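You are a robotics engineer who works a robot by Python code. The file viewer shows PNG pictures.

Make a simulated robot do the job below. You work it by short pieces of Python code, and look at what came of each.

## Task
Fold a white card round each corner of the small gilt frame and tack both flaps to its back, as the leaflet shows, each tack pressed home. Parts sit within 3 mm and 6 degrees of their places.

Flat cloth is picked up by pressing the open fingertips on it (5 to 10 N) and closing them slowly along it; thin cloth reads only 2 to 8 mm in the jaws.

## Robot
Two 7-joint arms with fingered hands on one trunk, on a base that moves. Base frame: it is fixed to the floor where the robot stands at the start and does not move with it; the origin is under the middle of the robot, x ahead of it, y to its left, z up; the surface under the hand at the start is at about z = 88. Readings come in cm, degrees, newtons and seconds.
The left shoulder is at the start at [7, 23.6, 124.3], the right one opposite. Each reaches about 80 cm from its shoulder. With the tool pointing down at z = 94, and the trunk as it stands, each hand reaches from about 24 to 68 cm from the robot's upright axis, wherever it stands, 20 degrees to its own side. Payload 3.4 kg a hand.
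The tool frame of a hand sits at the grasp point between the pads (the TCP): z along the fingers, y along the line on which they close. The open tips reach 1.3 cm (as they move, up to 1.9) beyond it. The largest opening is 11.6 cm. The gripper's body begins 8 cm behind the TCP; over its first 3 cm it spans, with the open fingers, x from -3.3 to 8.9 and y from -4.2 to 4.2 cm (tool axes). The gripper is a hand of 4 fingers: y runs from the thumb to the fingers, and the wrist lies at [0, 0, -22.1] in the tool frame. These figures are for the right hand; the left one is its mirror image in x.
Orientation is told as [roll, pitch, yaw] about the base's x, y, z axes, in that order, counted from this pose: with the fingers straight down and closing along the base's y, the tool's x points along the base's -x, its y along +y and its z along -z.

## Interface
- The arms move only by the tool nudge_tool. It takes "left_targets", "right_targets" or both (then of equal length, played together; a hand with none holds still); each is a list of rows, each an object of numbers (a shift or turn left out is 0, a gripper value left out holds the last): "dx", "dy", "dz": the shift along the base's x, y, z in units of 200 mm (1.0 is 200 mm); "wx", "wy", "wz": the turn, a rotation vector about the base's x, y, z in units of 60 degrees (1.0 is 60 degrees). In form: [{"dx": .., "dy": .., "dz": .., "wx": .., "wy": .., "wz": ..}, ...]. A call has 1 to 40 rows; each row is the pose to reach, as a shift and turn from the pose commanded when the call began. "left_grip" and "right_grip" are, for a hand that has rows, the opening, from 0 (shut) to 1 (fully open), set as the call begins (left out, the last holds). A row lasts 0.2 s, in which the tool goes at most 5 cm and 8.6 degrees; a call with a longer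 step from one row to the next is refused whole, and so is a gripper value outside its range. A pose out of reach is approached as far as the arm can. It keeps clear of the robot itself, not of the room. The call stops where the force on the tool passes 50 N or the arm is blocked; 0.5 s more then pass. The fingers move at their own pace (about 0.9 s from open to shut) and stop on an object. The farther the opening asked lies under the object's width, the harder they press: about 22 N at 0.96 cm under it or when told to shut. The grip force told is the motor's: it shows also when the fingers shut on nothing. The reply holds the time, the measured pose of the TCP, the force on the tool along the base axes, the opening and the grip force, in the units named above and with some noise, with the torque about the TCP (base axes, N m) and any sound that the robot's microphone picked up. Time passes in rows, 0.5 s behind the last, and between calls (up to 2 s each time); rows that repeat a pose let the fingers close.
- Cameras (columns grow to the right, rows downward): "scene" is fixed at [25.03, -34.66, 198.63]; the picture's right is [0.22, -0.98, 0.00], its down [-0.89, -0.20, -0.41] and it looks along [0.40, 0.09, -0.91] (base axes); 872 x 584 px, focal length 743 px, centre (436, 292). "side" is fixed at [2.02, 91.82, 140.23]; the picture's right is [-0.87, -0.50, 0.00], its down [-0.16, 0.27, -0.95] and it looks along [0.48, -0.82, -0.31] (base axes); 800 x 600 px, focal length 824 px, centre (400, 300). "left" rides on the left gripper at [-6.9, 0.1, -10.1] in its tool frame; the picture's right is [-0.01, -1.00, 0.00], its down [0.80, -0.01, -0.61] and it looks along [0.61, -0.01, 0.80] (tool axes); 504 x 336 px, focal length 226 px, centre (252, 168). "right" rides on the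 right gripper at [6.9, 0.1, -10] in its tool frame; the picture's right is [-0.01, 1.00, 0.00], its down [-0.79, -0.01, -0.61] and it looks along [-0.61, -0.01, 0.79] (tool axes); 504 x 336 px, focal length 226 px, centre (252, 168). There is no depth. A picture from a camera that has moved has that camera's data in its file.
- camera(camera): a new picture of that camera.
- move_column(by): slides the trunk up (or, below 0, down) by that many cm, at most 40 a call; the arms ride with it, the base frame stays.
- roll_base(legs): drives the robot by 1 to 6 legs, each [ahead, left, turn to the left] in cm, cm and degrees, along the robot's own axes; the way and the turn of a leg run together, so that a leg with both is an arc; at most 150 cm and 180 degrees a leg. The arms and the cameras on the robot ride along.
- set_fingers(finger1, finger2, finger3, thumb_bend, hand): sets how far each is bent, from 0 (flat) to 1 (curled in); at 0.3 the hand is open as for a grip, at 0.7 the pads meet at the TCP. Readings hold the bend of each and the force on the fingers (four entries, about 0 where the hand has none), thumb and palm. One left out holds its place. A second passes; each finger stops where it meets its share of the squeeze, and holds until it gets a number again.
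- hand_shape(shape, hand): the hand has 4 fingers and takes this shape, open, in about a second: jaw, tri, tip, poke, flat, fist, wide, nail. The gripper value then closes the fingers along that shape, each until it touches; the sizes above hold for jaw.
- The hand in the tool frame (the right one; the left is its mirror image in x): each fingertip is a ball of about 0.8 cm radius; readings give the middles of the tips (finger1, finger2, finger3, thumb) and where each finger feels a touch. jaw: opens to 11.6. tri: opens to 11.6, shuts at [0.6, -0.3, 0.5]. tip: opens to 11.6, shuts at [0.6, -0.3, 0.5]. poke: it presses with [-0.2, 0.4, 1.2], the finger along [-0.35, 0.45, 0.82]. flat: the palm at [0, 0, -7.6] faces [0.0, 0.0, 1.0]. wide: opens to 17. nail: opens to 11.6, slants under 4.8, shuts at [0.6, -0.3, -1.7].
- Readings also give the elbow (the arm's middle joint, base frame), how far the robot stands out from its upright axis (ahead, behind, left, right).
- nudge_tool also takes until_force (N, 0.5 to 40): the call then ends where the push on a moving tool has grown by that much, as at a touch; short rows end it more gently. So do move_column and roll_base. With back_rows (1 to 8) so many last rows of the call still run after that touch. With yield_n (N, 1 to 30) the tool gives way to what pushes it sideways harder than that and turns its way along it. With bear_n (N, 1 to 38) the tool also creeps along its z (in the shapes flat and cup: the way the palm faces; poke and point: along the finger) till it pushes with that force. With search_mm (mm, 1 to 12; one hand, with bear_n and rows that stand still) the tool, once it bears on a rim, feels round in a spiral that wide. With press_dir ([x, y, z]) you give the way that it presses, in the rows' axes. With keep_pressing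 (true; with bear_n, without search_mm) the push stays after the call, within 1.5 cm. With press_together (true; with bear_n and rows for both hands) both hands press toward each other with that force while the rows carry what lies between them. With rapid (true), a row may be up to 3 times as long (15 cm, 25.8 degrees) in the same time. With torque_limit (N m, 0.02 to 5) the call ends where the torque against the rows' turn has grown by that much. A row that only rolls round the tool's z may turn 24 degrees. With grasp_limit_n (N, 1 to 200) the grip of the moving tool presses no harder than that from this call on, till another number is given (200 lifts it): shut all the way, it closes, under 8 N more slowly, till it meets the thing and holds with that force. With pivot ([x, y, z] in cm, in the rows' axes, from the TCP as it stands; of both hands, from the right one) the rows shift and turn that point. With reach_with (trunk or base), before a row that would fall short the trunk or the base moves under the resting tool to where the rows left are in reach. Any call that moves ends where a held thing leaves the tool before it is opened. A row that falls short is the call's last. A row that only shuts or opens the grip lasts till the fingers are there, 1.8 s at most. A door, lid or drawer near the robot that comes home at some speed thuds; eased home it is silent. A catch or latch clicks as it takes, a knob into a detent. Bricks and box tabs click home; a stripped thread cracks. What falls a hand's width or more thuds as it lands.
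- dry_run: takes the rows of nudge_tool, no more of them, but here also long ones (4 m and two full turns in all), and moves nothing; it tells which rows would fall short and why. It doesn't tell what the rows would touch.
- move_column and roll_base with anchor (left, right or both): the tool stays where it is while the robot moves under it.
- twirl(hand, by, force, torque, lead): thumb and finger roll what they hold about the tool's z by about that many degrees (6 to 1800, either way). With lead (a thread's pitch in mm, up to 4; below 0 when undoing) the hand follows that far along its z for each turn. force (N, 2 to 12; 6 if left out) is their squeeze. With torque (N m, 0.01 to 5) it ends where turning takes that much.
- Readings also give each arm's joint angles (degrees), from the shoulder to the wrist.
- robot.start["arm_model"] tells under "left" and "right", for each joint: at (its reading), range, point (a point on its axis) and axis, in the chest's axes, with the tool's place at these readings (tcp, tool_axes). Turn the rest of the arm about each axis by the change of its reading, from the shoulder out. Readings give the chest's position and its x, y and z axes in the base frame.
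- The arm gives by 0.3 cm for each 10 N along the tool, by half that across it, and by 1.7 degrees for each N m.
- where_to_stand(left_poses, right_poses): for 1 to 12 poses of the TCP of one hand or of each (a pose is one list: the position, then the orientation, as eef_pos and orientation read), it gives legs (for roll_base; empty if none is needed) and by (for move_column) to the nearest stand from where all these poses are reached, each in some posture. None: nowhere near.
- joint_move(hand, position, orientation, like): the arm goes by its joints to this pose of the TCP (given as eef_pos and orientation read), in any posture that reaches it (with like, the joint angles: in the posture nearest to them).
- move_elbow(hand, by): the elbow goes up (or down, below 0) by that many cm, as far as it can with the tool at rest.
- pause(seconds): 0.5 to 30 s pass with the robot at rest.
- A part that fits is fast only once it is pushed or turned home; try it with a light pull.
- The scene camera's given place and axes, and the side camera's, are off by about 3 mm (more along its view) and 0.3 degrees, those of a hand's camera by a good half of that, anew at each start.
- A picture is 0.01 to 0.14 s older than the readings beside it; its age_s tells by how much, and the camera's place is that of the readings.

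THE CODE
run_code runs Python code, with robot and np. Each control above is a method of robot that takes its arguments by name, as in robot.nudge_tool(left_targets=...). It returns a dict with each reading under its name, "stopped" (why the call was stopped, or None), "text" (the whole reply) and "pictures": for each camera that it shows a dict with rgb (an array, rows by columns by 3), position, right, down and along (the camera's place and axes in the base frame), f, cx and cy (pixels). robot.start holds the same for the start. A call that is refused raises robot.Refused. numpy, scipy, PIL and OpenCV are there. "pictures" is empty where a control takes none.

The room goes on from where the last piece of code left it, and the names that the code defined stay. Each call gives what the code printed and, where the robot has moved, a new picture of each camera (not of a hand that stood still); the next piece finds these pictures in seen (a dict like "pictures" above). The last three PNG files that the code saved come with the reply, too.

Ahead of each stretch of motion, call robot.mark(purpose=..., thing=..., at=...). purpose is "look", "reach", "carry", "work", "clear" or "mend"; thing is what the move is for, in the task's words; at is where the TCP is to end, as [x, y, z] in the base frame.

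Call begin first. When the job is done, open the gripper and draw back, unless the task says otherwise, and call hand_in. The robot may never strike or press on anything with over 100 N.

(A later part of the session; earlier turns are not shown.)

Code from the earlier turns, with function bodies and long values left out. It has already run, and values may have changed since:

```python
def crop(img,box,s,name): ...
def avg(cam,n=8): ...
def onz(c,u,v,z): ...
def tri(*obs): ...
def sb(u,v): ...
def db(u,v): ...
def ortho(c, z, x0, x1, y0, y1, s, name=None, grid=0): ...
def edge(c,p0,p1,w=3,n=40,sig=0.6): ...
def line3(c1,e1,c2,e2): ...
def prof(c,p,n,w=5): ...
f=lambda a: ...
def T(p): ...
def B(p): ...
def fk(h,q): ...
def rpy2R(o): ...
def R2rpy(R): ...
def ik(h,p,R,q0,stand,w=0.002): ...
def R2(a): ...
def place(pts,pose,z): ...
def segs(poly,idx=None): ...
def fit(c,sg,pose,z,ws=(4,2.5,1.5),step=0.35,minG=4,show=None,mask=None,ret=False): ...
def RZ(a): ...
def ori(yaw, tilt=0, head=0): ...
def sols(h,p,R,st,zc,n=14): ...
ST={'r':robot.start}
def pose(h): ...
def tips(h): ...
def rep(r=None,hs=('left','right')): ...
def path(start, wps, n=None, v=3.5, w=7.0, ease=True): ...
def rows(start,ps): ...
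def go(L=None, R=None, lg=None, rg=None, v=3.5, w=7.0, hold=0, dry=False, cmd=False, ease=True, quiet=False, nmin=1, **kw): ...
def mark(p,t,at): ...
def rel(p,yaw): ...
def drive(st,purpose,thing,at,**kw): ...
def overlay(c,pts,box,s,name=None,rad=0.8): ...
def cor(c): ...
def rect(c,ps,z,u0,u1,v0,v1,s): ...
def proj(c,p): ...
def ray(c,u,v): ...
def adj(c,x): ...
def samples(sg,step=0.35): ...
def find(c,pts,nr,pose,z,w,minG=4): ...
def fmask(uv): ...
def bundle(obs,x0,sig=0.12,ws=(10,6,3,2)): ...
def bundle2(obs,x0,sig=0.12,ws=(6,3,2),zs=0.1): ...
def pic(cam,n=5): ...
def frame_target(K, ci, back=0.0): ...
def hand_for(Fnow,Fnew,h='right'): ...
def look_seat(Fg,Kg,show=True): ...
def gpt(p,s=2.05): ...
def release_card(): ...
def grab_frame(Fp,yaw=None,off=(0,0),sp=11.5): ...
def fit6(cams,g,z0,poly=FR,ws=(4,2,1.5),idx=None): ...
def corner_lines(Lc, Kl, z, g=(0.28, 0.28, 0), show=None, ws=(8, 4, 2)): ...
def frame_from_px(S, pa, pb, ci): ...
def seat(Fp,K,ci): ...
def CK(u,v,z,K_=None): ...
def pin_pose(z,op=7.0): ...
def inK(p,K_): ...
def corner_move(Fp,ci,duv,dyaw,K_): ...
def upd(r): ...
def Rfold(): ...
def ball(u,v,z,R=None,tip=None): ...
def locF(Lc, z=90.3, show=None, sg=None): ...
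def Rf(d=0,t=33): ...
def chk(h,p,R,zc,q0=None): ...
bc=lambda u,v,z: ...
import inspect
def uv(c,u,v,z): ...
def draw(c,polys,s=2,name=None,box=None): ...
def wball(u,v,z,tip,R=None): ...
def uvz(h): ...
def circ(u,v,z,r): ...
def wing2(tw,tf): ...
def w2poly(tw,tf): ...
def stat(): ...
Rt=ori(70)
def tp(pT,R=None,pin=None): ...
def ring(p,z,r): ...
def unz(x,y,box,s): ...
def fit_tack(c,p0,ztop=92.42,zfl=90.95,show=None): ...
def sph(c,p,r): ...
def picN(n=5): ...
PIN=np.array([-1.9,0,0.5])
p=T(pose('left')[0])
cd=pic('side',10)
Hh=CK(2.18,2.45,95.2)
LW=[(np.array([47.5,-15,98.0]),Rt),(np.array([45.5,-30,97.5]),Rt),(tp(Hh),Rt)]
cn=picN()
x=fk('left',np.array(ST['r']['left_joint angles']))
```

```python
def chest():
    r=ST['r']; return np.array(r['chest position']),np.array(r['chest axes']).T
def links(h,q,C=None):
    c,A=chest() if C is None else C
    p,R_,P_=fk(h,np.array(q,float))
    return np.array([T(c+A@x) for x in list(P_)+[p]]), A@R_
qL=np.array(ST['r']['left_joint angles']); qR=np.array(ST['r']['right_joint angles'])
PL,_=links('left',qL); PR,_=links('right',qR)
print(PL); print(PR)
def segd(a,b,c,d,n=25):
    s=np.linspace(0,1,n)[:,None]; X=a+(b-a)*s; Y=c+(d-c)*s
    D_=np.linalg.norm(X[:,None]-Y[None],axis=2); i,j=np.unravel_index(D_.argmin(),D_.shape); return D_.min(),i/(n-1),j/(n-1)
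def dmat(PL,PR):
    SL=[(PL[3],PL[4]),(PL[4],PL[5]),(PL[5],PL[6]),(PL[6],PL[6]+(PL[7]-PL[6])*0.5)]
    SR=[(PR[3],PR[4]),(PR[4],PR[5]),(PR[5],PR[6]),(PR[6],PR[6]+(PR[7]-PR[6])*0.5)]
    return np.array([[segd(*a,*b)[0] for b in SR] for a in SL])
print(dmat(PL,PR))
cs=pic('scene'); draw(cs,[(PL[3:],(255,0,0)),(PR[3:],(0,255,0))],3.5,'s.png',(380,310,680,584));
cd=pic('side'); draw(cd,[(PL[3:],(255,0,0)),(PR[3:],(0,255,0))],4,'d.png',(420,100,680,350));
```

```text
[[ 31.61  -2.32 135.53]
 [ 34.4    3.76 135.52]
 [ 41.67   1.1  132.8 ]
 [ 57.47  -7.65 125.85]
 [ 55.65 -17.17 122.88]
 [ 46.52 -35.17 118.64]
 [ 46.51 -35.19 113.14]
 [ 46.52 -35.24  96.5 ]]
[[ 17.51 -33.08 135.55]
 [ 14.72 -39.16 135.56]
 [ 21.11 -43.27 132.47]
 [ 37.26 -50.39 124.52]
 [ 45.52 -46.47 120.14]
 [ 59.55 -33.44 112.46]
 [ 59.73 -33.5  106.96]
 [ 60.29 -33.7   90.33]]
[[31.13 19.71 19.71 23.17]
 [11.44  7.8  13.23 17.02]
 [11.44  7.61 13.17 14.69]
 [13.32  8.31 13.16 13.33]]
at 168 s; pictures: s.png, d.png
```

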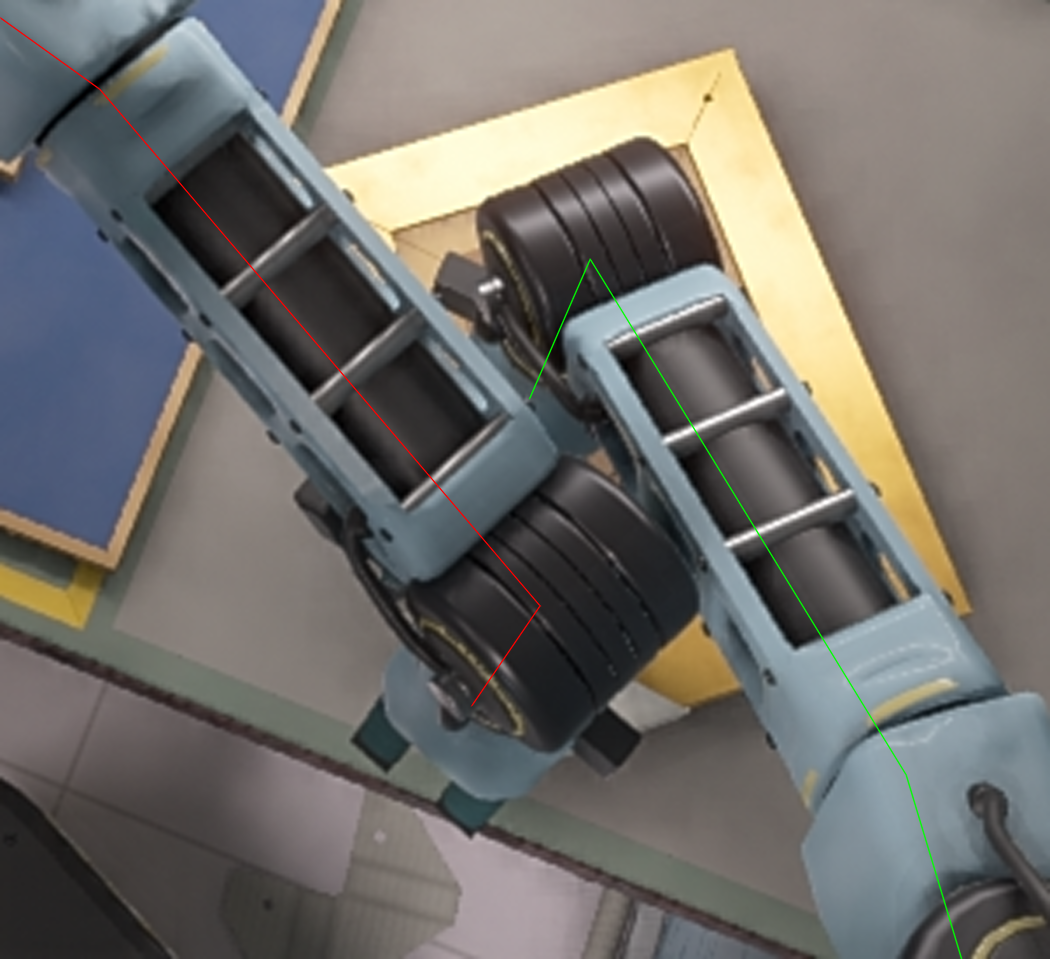

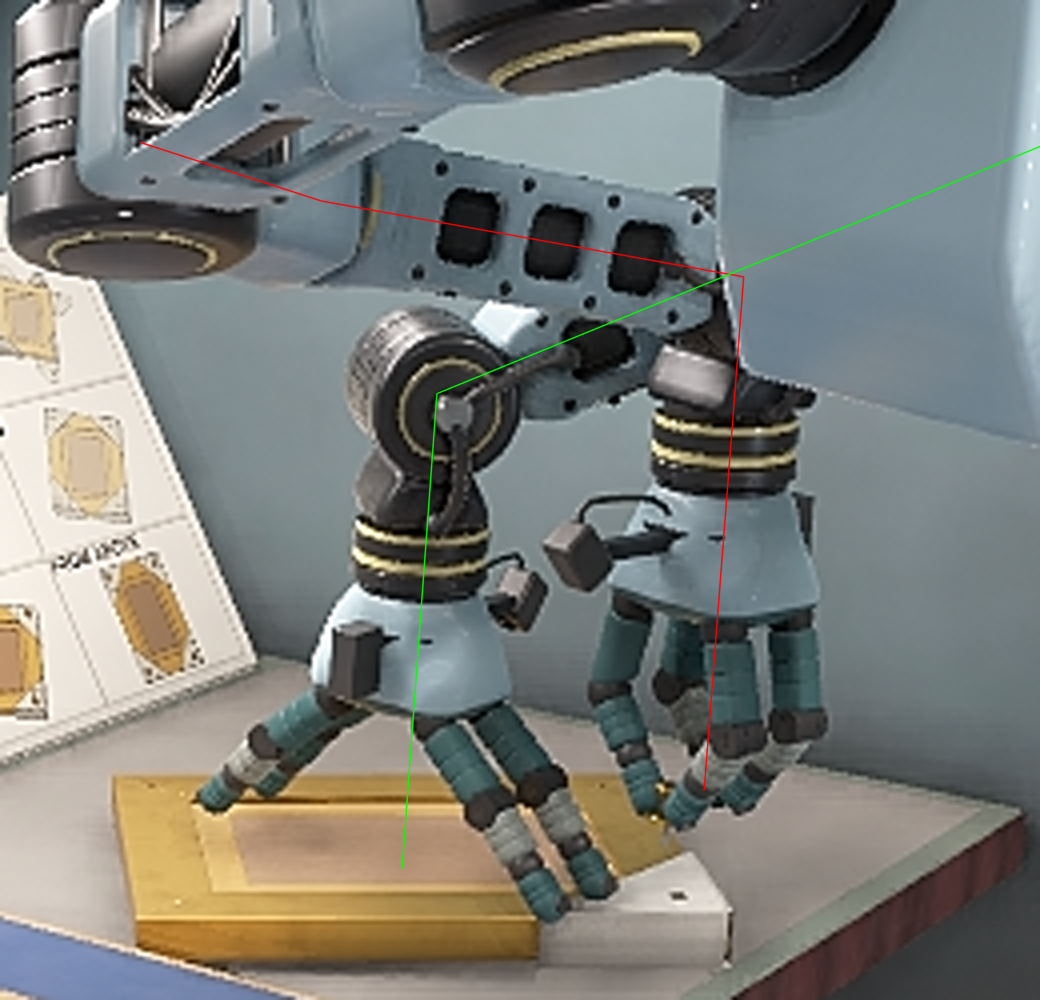

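```python
from scipy.spatial.transform import Rotation as Rot
def jac(h,q,C=None):
    P0,R0_=links(h,q,C); J=np.zeros((6,7))
    for i in range(7):
        d=np.zeros(7); d[i]=0.1; P1,R1_=links(h,q+d,C)
        J[:3,i]=(P1[7]-P0[7])/0.1; J[3:,i]=Rot.from_matrix(R1_@R0_.T).as_rotvec()*20/0.1
    return J,P0,R0_
def ikq(h,pT,Rb,q,ez=None,C=None,it=40):
    q=np.array(q,float); rg_=np.array(robot.start['arm_model'][h]['range'])
    for _ in range(it):
        J,P0,R0_=jac(h,q,C)
        e=np.r_[pT-P0[7],Rot.from_matrix(Rb@R0_.T).as_rotvec()*20]
        if ez is not None:
            je=np.array([(links(h,q+0.1*np.eye(7)[i],C)[0][3,2]-P0[3,2])/0.1 for i in range(7)])
            J=np.vstack([J,0.3*je]); e=np.r_[e,0.3*(ez-P0[3,2])]
        dq=np.linalg.solve(J.T@J+1e-4*np.eye(7),J.T@e); dq*=min(1,12/np.abs(dq).max())
        q=np.clip(q+dq,rg_[:,0]+1,rg_[:,1]-1)
        if np.abs(dq).max()<0.02: break
    P0,R0_=links(h,q,C)
    return q,P0,np.linalg.norm(pT-P0[7])
pR,RR=pose('right'); bl=tips('right')[0]
def rturn(d):
    Rz_=Rot.from_euler('z',d,degrees=True).as_matrix()
    return bl+Rz_@(T(pR)-bl), Rz_@RR
for d in (0,-20,-35,-50):
    for ez in (118,124.5,130):
        q,P_r,e=ikq('right',*rturn(d),qR,ez)
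        out=[]
        for yaw in (70,39,0,-45):
            m=99
            for z in (95.2,91.3):
                ql,P_l,el=ikq('left',tp(CK(2.18,2.45,z),ori(yaw)),ori(yaw),qL,125.5)
                m=min(m,dmat(P_l,P_r).min())
            out.append(round(m,1))
        print(d,ez,'elbow',P_r[3].round(1),'err',round(e,2),out)
```

```text
0 118 elbow [ 33.7 -48.6 118. ] err 0.0 [np.float64(2.3), np.float64(3.3), np.float64(4.5), np.float64(5.3)]
0 124.5 elbow [ 37.2 -50.4 124.5] err 0.0 [np.float64(4.2), np.float64(5.2), np.float64(6.4), np.float64(7.0)]
0 130 elbow [ 39.9 -48.8 130. ] err 0.0 [np.float64(5.4), np.float64(6.3), np.float64(7.2), np.float64(7.5)]
-20 118 elbow [ 32.7 -50.3 118. ] err 0.0 [np.float64(4.2), np.float64(5.1), np.float64(6.4), np.float64(7.2)]
-20 124.5 elbow [ 36.2 -52.3 124.5] err 0.0 [np.float64(5.8), np.float64(6.8), np.float64(8.0), np.float64(8.7)]
-20 130 elbow [ 39.  -50.9 130. ] err 0.0 [np.float64(6.4), np.float64(7.4), np.float64(8.5), np.float64(9.0)]
-35 118 elbow [ 31.6 -51.9 118. ] err 0.0 [np.float64(5.4), np.float64(6.3), np.float64(7.6), np.float64(8.5)]
-35 124.5 elbow [ 35.  -54.  124.5] err 0.0 [np.float64(6.8), np.float64(7.8), np.float64(9.0), np.float64(9.7)]
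-35 130 elbow [ 37.9 -52.8 130. ] err 0.0 [np.float64(7.1), np.float64(8.1), np.float64(9.3), np.float64(9.9)]
-50 118 elbow [ 30.1 -53.6 118. ] err 0.0 [np.float64(6.3), np.float64(7.3), np.float64(8.5), np.float64(9.4)]
-50 124.5 elbow [ 33.6 -55.8 124.5] err 0.0 [np.float64(7.4), np.float64(8.4), np.float64(9.6), np.float64(10.3)]
-50 130 elbow [ 36.6 -54.8 130. ] err 0.0 [np.float64(7.7), np.float64(8.7), np.float64(9.9), np.float64(10.5)]
at 168 s; pictures: none, as the robot has not moved
```

```python
pL,RL=pose('left')
def on_x(c,u,v,x):
    d=c['along']+c['right']*(u-c['cx'])/c['f']+c['down']*(v-c['cy'])/c['f']
    o=RL.T@(c['position']-pL); d=RL.T@d; return o+d*(x-o[0])/d[0]
print(on_x(cn,128,149,-3.1),on_x(cn,208,134,-1.9),on_x(cn,298,135,-1.9),on_x(cn,378,168,-1.9),on_x(cn,105,325,-1.9),on_x(cn,405,318,-1.9))
def caps(h,pT,Rb,shape,op=0.95):
    m=-1 if h=='left' else 1
    out=[]
    for x in (1.9,-1.9):
        for s in (1,-1):
            if shape=='wide': ch=[(2.7,-8.3),(6.2,-4.7),(8.0,-2.8),(9.4,-1.35)]
            else: ch=[(2.7,-8.3),(4.2+0.45*(op-0.95),-3.4),(2.35+0.8*(op-0.95),-1.2),(op,0.4)]
            for (a,b,r_) in zip(ch[:-1],ch[1:],(1.3,1.05,0.85)):
                out.append(((x,s*a[0],a[1]),(x,s*b[0],b[1]),r_,'f'))
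    for y in (-2.2,2.2):
        out.append(((-1.4,y,-10),(1.4,y,-10),2.1,'palm'))
    out.append(((0,0,-11),(0,0,-17),3.2,'wr'))
    out.append(((m*7.4,-0.6,-10.8),(m*7.4,0.6,-10.8),1.9,'cam'))
    out.append(((m*3,0,-11),(m*7,0,-11),1.0,'stalk'))
    out.append(((-m*3.6,0,-10),(-m*3.6,0,-13),1.2,'box'))
    pb=B(pT)
    return [(T(pb+Rb@np.array(a)),T(pb+Rb@np.array(b)),r_,n_) for a,b,r_,n_ in out]
def clear(CL,CR):
    best=(99,)
    for a in CL:
        for b in CR:
            if np.linalg.norm((a[0]+a[1]-b[0]-b[1])/2)>14: continue
            d=segd(a[0],a[1],b[0],b[1],7)[0]-a[2]-b[2]
            if d<best[0]: best=(round(d,1),a[3],b[3])
    return best
cd=pic('side')
CLn=caps('left',T(pL),RL,'jaw'); CRn=caps('right',T(pR),RR,'wide')
draw(cd,[(sph(cd,p,c[2]),(255,0,0)) for c in CLn for p in c[:2]]+[(sph(cd,p,c[2]),(0,255,0)) for c in CRn for p in c[:2]],6,'d.png',(460,190,640,345));
for d in (-30,-40,-50,-60):
    q,P_r,e=ikq('right',*rturn(d),qR,126); CR_=caps('right',*rturn(d),'wide')
    for yaw in (55,39,25,10):
        m=99; hc=(99,)
        for z in (95.2,93,91.2):
            pt_=tp(CK(2.18,2.45,z),ori(yaw))
            ql,P_l,el=ikq('left',pt_,ori(yaw),qL,125.5)
            m=min(m,dmat(P_l,P_r).min()); hc=min(hc,clear(caps('left',pt_,ori(yaw),'jaw'),CR_))
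        print(d,yaw,'elbow',P_r[3].round(1),'arm',round(m,1),'hands',hc)
```

```text
[-3.1   4.01 -4.24] [-1.9   2.2  -1.08] [-1.9  -1.84 -1.11] [-1.9  -4.37 -3.52] [-1.9   2.98 -8.48] [-1.9  -2.76 -8.34]
-30 55 elbow [ 36.2 -53.4 126. ] arm 7.1 hands (np.float64(1.0), 'f', 'f')
-30 39 elbow [ 36.2 -53.4 126. ] arm 7.7 hands (np.float64(2.0), 'cam', 'palm')
-30 25 elbow [ 36.2 -53.4 126. ] arm 8.1 hands (np.float64(0.9), 'cam', 'palm')
-30 10 elbow [ 36.2 -53.4 126. ] arm 8.6 hands (np.float64(0.0), 'cam', 'palm')
-40 55 elbow [ 35.4 -54.6 126. ] arm 7.6 hands (np.float64(0.3), 'f', 'f')
-40 39 elbow [ 35.4 -54.6 126. ] arm 8.2 hands (np.float64(1.4), 'f', 'f')
-40 25 elbow [ 35.4 -54.6 126. ] arm 8.6 hands (np.float64(1.0), 'cam', 'palm')
-40 10 elbow [ 35.4 -54.6 126. ] arm 9.1 hands (np.float64(-0.0), 'cam', 'palm')
-50 55 elbow [ 34.4 -55.8 126. ] arm 8.0 hands (np.float64(-0.5), 'f', 'f')
-50 39 elbow [ 34.4 -55.8 126. ] arm 8.5 hands (np.float64(0.6), 'f', 'f')
-50 25 elbow [ 34.4 -55.8 126. ] arm 9.0 hands (np.float64(1.0), 'f', 'cam')
-50 10 elbow [ 34.4 -55.8 126. ] arm 9.4 hands (np.float64(0.1), 'cam', 'palm')
-60 55 elbow [ 33.4 -57.  126. ] arm 8.1 hands (np.float64(-1.3), 'f', 'f')
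-60 39 elbow [ 33.4 -57.  126. ] arm 8.6 hands (np.float64(-0.5), 'f', 'cam')
-60 25 elbow [ 33.4 -57.  126. ] arm 9.1 hands (np.float64(0.6), 'f', 'cam')
-60 10 elbow [ 33.4 -57.  126. ] arm 9.5 hands (np.float64(0.3), 'cam', 'palm')
at 168 s; pictures: d.png
```

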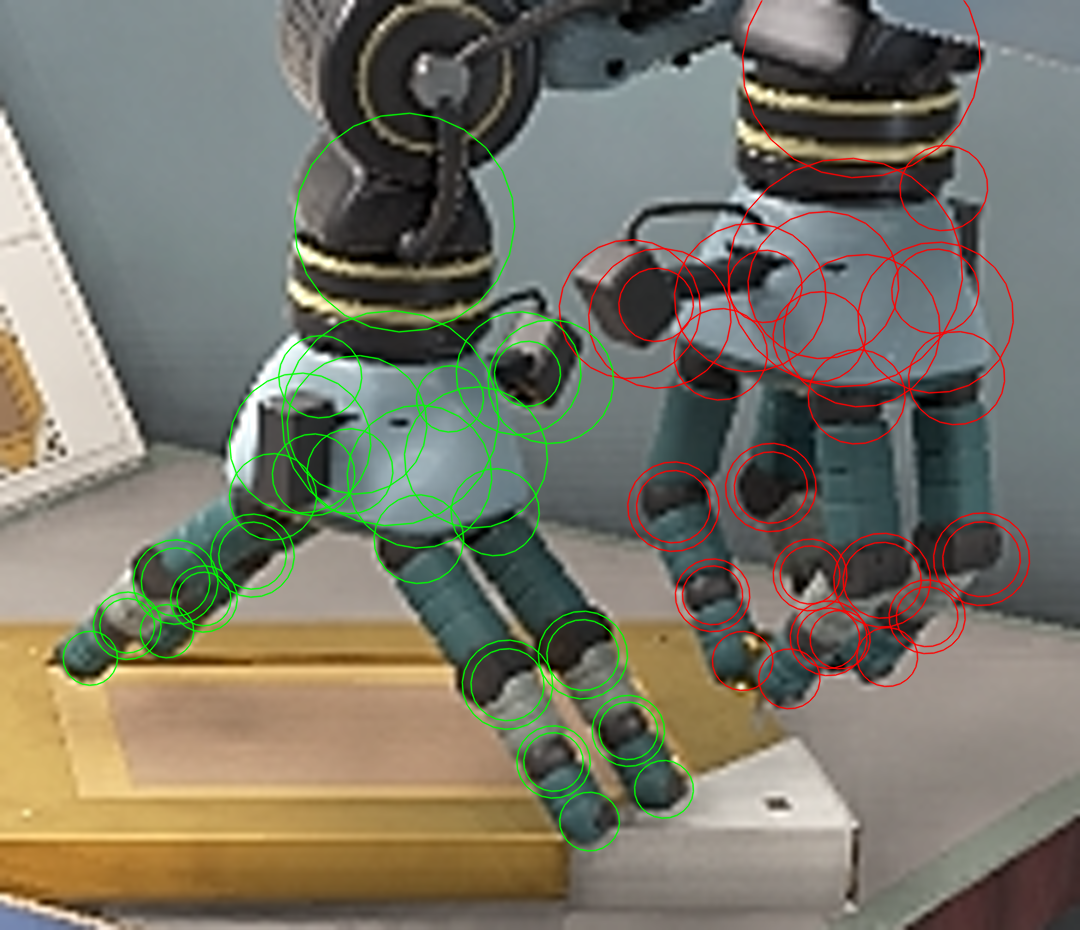

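```python
pR,RR=pose('right'); piv=(RR@np.array(ST['r']['right_fingertips'][0])).tolist()
n=10; s=(1-np.cos(np.linspace(0,np.pi,n+1)[1:]))/2*0.6+np.linspace(0,1,n+1)[1:]*0.4
rows_=[{'wz':float(-43/60*x)} for x in s]
print(robot.dry_run(right_targets=[{'dx':float(d[0]/20),'dy':float(d[1]/20),'wz':float(-43/60*x)} for x in s for d in [B(rturn(-43*x)[0])-pR]])['text'])
mark('mend','flap 2 of the first card',rturn(-43)[0])
r=robot.nudge_tool(right_targets=rows_,pivot=piv,bear_n=6,keep_pressing=True); upd(r); stat()
print(uvz('right'),T(np.array(ST['r']['right_elbow'])))
Rt=ori(30)
LW=[(tp(CK(2.18,2.45,95.2)),Rt)]
print(go(L=LW+[(tp(CK(2.18,2.45,91.0)),Rt)],dry=True))
```

```text
every row is in reach
right fingertips at the last pose, as now bent (base frame): [[44.9, -42.1, 90.7], [48.1, -40.0, 90.8], [58.1, -56.0, 91.7], [54.9, -57.9, 91.6]]
stopped: None | FL [0.7, -0.6, 0.3] FR [0.8, -0.3, 4.8] | w 0.42 16.83 | clock 170.6
right_still pressing with: 6
[[ 1.95  6.2  91.39]
 [ 1.69  9.98 91.32]
 [20.53 10.67 91.93]
 [20.55  6.9  91.72]] [ 34.18 -54.87 124.27]
every row is in reach
left fingertips at the last pose, as now bent (base frame): [[41.5, -43.2, 91.2], [38.1, -44.9, 91.2], [38.4, -45.8, 91.2], [42.2, -44.9, 91.2]]
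at 171 s; pictures: scene, right, side
```

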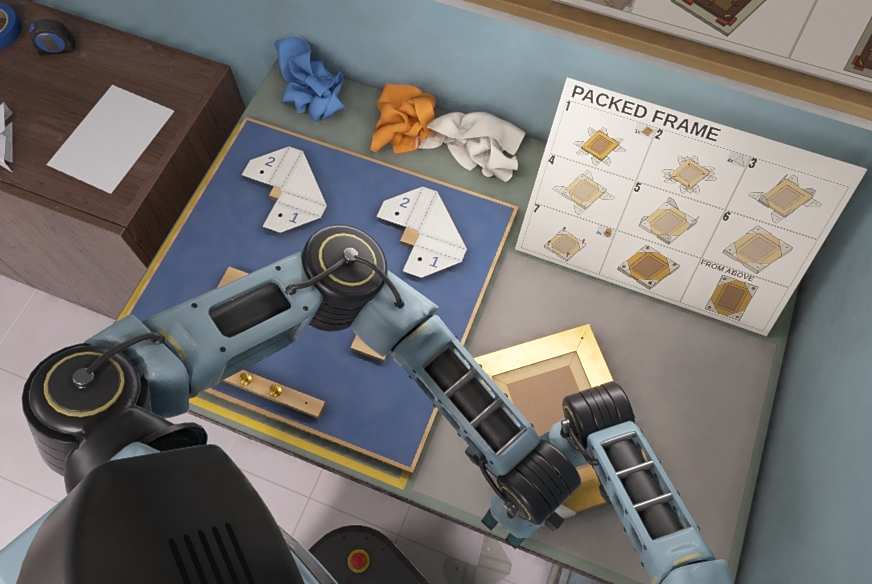

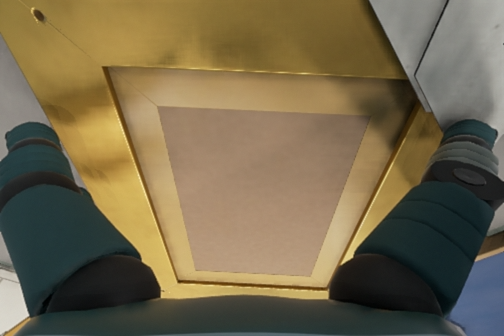

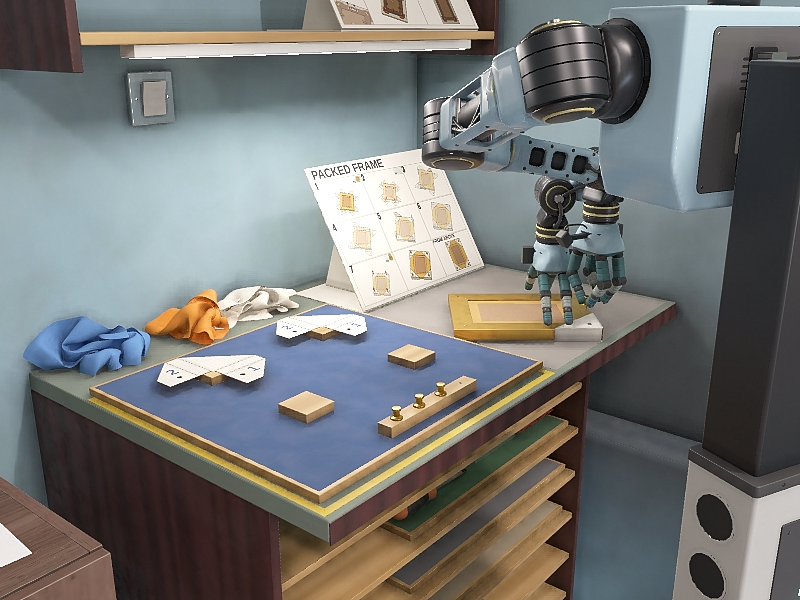

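```python
mark('carry','first tack',LW[-1][0])
go(L=LW,v=2,w=7,hold=1,quiet=True); stat()
print(uvz('right'))
cn=picN(); draw(cn,[(circ(2.18,2.45,90.55,0.4),(255,0,0))],12,'l.png',(210,55,300,145));
cd=pic('side',10); draw(cd,[],16,'d.png',(560,285,625,350));
```

```text
stopped: None | FL [0.1, 0.1, -0.6] FR [0.1, 0.1, 6.6] | w 0.42 16.83 | clock 172.7
right_still pressing with: 6
[[ 1.78  6.07 91.28]
 [ 1.69  9.88 91.25]
 [20.53 10.57 91.83]
 [20.55  6.8  91.61]]
at 173 s; pictures: scene, left, side, l.png, d.png
```

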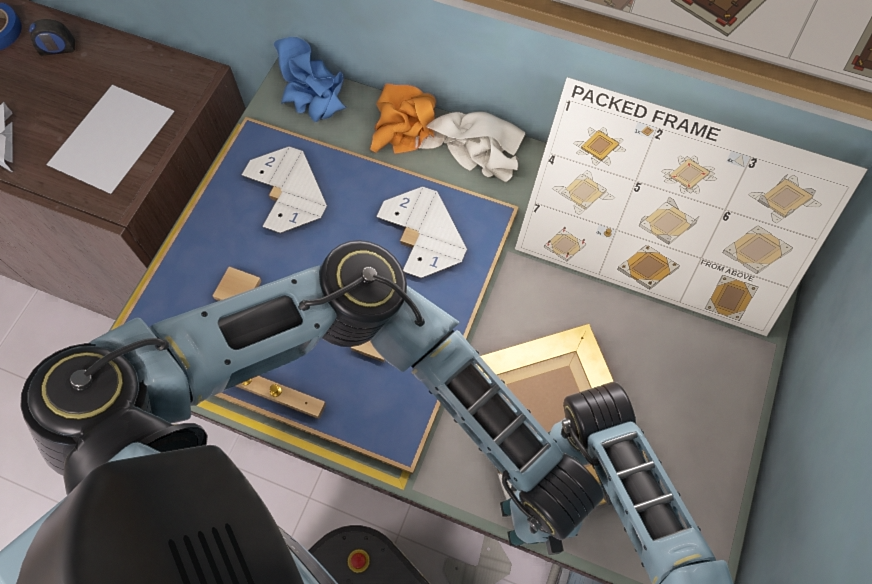

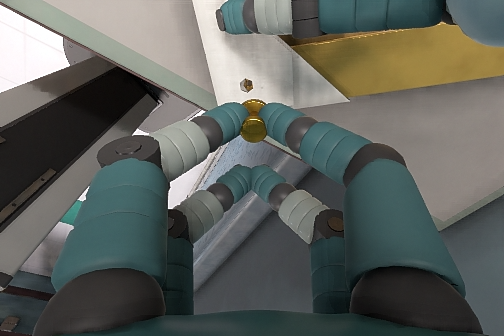

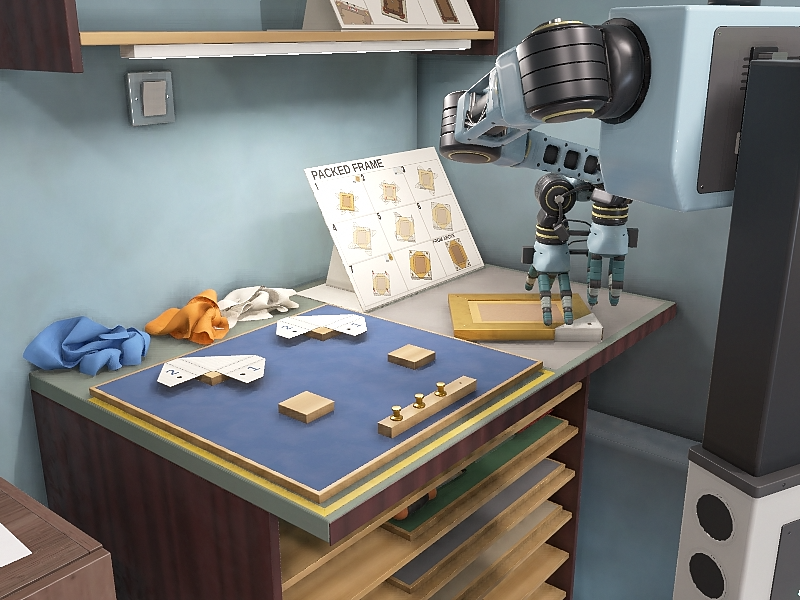

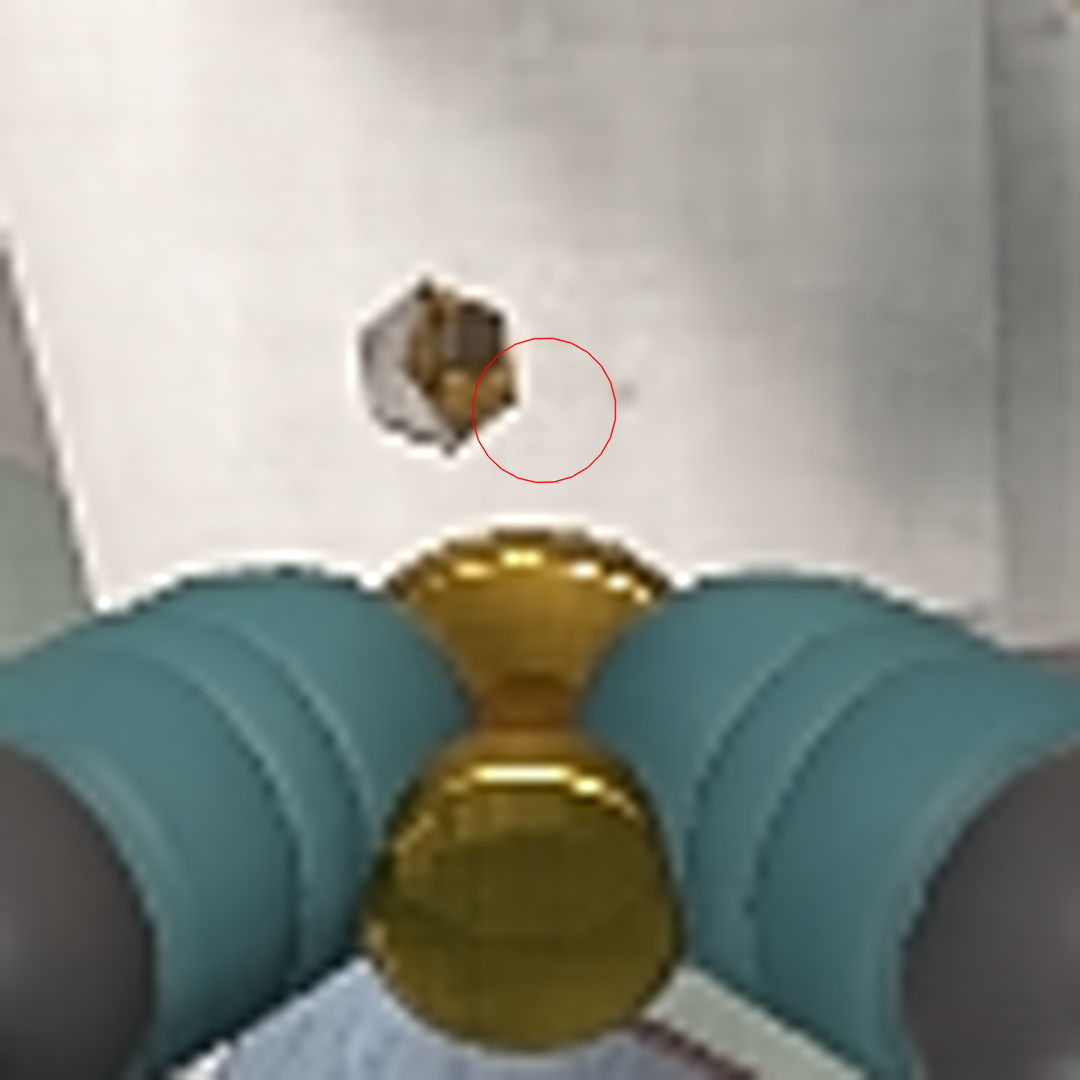

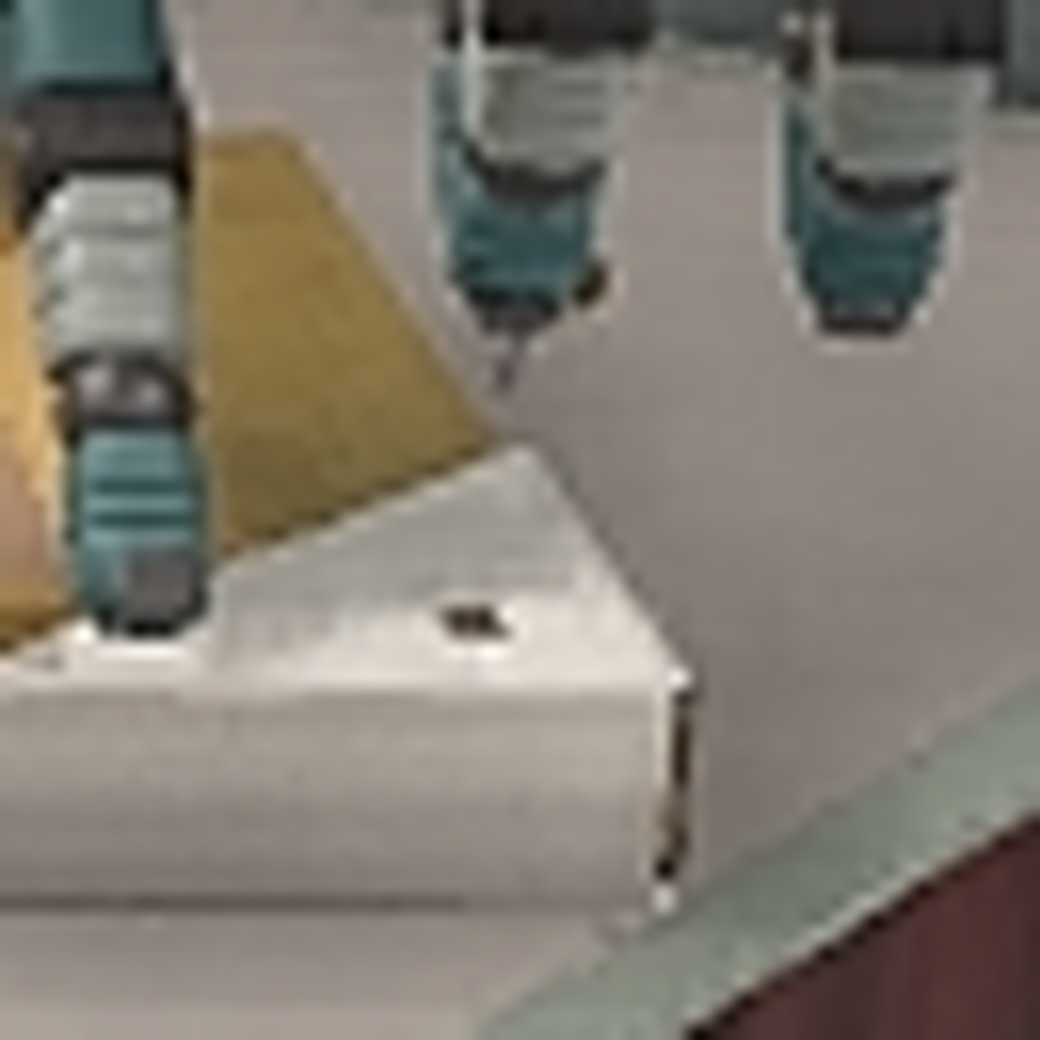

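```python
def kvec(du,dv,dz=0): return B(CK(du,dv,dz))-B(CK(0,0,0))
def row(d): return {'dx':float(d[0]/20),'dy':float(d[1]/20),'dz':float(d[2]/20)}
d=kvec(0.38,0)
mark('mend','flap 2 of the first card',T(pose('right')[0]+d))
r=robot.nudge_tool(right_targets=[row(d*x) for x in (0.33,0.66,1,1)],bear_n=6,keep_pressing=True); upd(r); stat()
print(uvz('right'))
cn=picN(); draw(cn,[(circ(2.18,2.45,90.55,0.4),(255,0,0))],20,'l.png',(228,65,278,110));
```

```text
stopped: None | FL [-0.2, -0.9, 0.0] FR [-0.7, 1.8, 6.7] | w 0.42 16.83 | clock 174.2
right_still pressing with: 6
[[ 2.12  6.05 91.33]
 [ 1.94  9.86 91.17]
 [20.78 10.55 91.71]
 [20.8   6.78 91.53]]
at 174 s; pictures: scene, side, l.png
```

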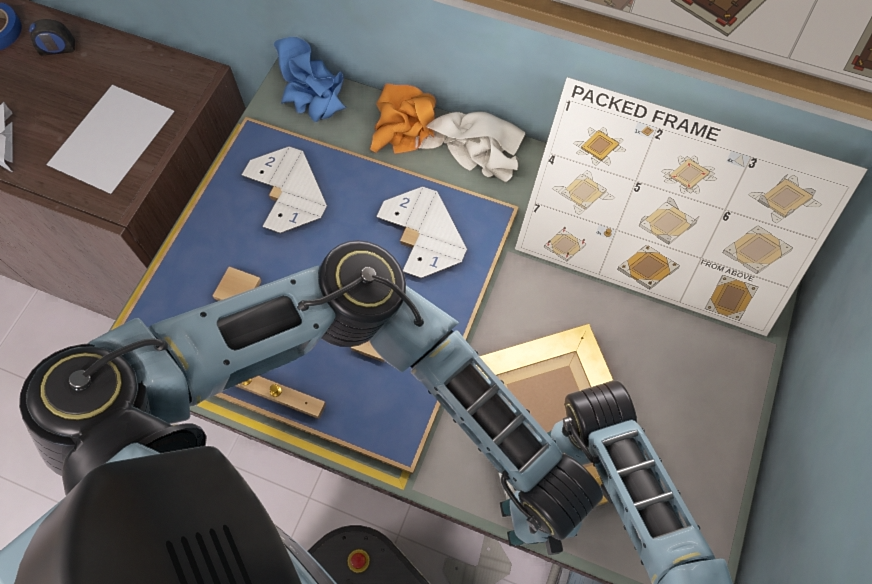

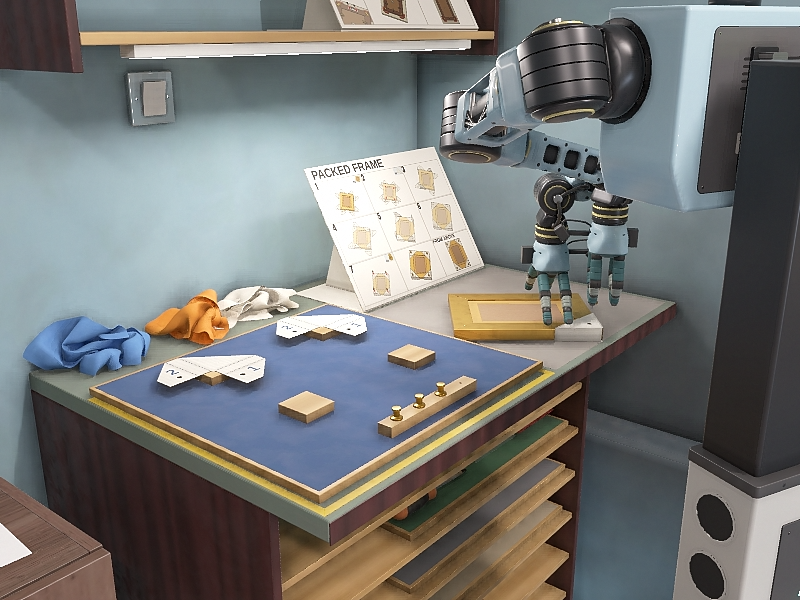

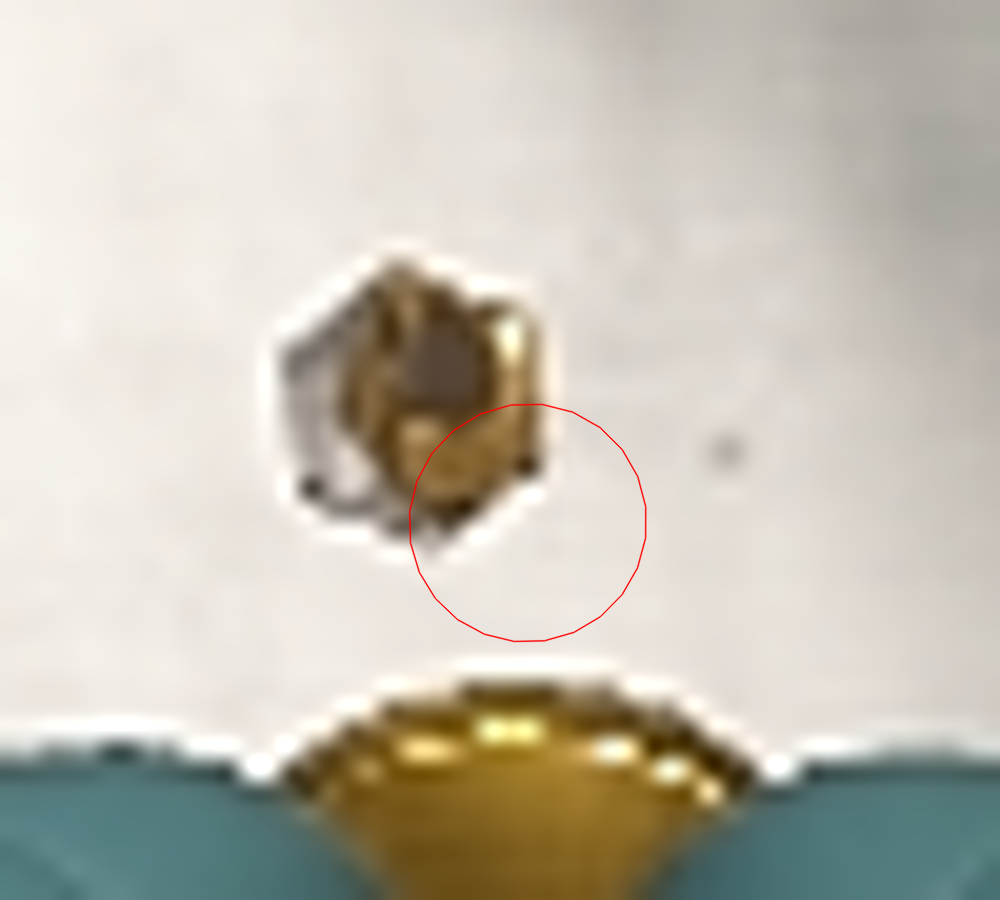

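```python
def ray_tool(c,u,v):
    d=c['along']+c['right']*(u-c['cx'])/c['f']+c['down']*(v-c['cy'])/c['f']
    return d
CAMN=np.array([-6.8,0.14,-10.1])
def tool_pt(u,v,z):   # pixel -> tool frame at tool depth z (fixed near-field model)
    rt=np.array([-0.0103,-1,0.0008]); dn=np.array([0.795,-0.0087,-0.6063]); al=np.array([0.6063,-0.0055,0.7952])
    d=al+rt*(u-252)/225.5+dn*(v-168)/225.5
    return CAMN+d*(z-CAMN[2])/d[2]
pL,RL=pose('left'); zt=pL[2]
print('TCP z',zt,'cam',RL.T@(cn['position']-pL))
print('frame hole',tool_pt(*unz(447,368,(228,65),20),zt-90.05))
print('flap2 hole',tool_pt(*unz(412,405,(228,65),20),zt-90.55))
print('cap',tool_pt(*unz(525,905,(210,55),12),-0.4),'flange rim',tool_pt(*unz(517,678,(228,65),20),1.15))
print('rack hole',tool_pt(*unz(527,88,(195,75),9),96.79-90.85))
print(Rot.from_matrix(RL@Rt.T).as_rotvec(degrees=True))
```

```text
TCP z 95.83 cam [-7.01  0.1  -9.94]
frame hole [-2.05  0.25  5.78]
flap2 hole [-2.07  0.36  5.28]
cap [-1.7   0.03 -0.4 ] flange rim [-2.67  0.04  1.15]
rack hole [-1.91  0.03  5.94]
[-0.47 -0.18 -0.05]
at 174 s; pictures: none, as the robot has not moved
```

```python
def trows(seq):
    pL,RL=pose('left'); return [row(RL@np.array(s,float)) for s in seq]
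lat=np.array([-0.16,0.23,0])
seq=[lat*0.6+[0,0,0.6],lat+[0,0,1.4],lat+[0,0,2.0]]+[lat+[0,0,z] for z in np.arange(2.3,4.3,0.25)]
mark('work','first tack',T(pL+RL@seq[-1]))
r=robot.nudge_tool(left_targets=trows(seq),until_force=2.5); upd(r); stat()
print(r['left_eef_pos'],r['left_fingertips'],r.get('left_touch'))
cn=picN(); draw(cn,[],12,'l.png',(210,65,300,155));
cd=pic('side',10); draw(cd,[],16,'d.png',(560,285,625,350));
```

```text
stopped: stopped in row 11 (left hand): the force on the tool changed by as much as was asked; the commanded pose now lies on the row's line, as far along as the tool got | FL [0.4, -0.9, -0.3] FR [-0.4, 0.5, 7.2] | w 0.44 16.83 | clock 177.3
right_still pressing with: 6
[40.2, -44.54, 92.17] [[-1.89, 0.85, 0.35], [1.9, 0.64, 0.4], [1.92, -0.36, 0.39], [-1.9, -1.06, 0.39]] [[-1.83, 0.52, 0.31], None, None, [-1.77, -0.61, 0.23]]
at 177 s; pictures: scene, left, side, l.png, d.png
```

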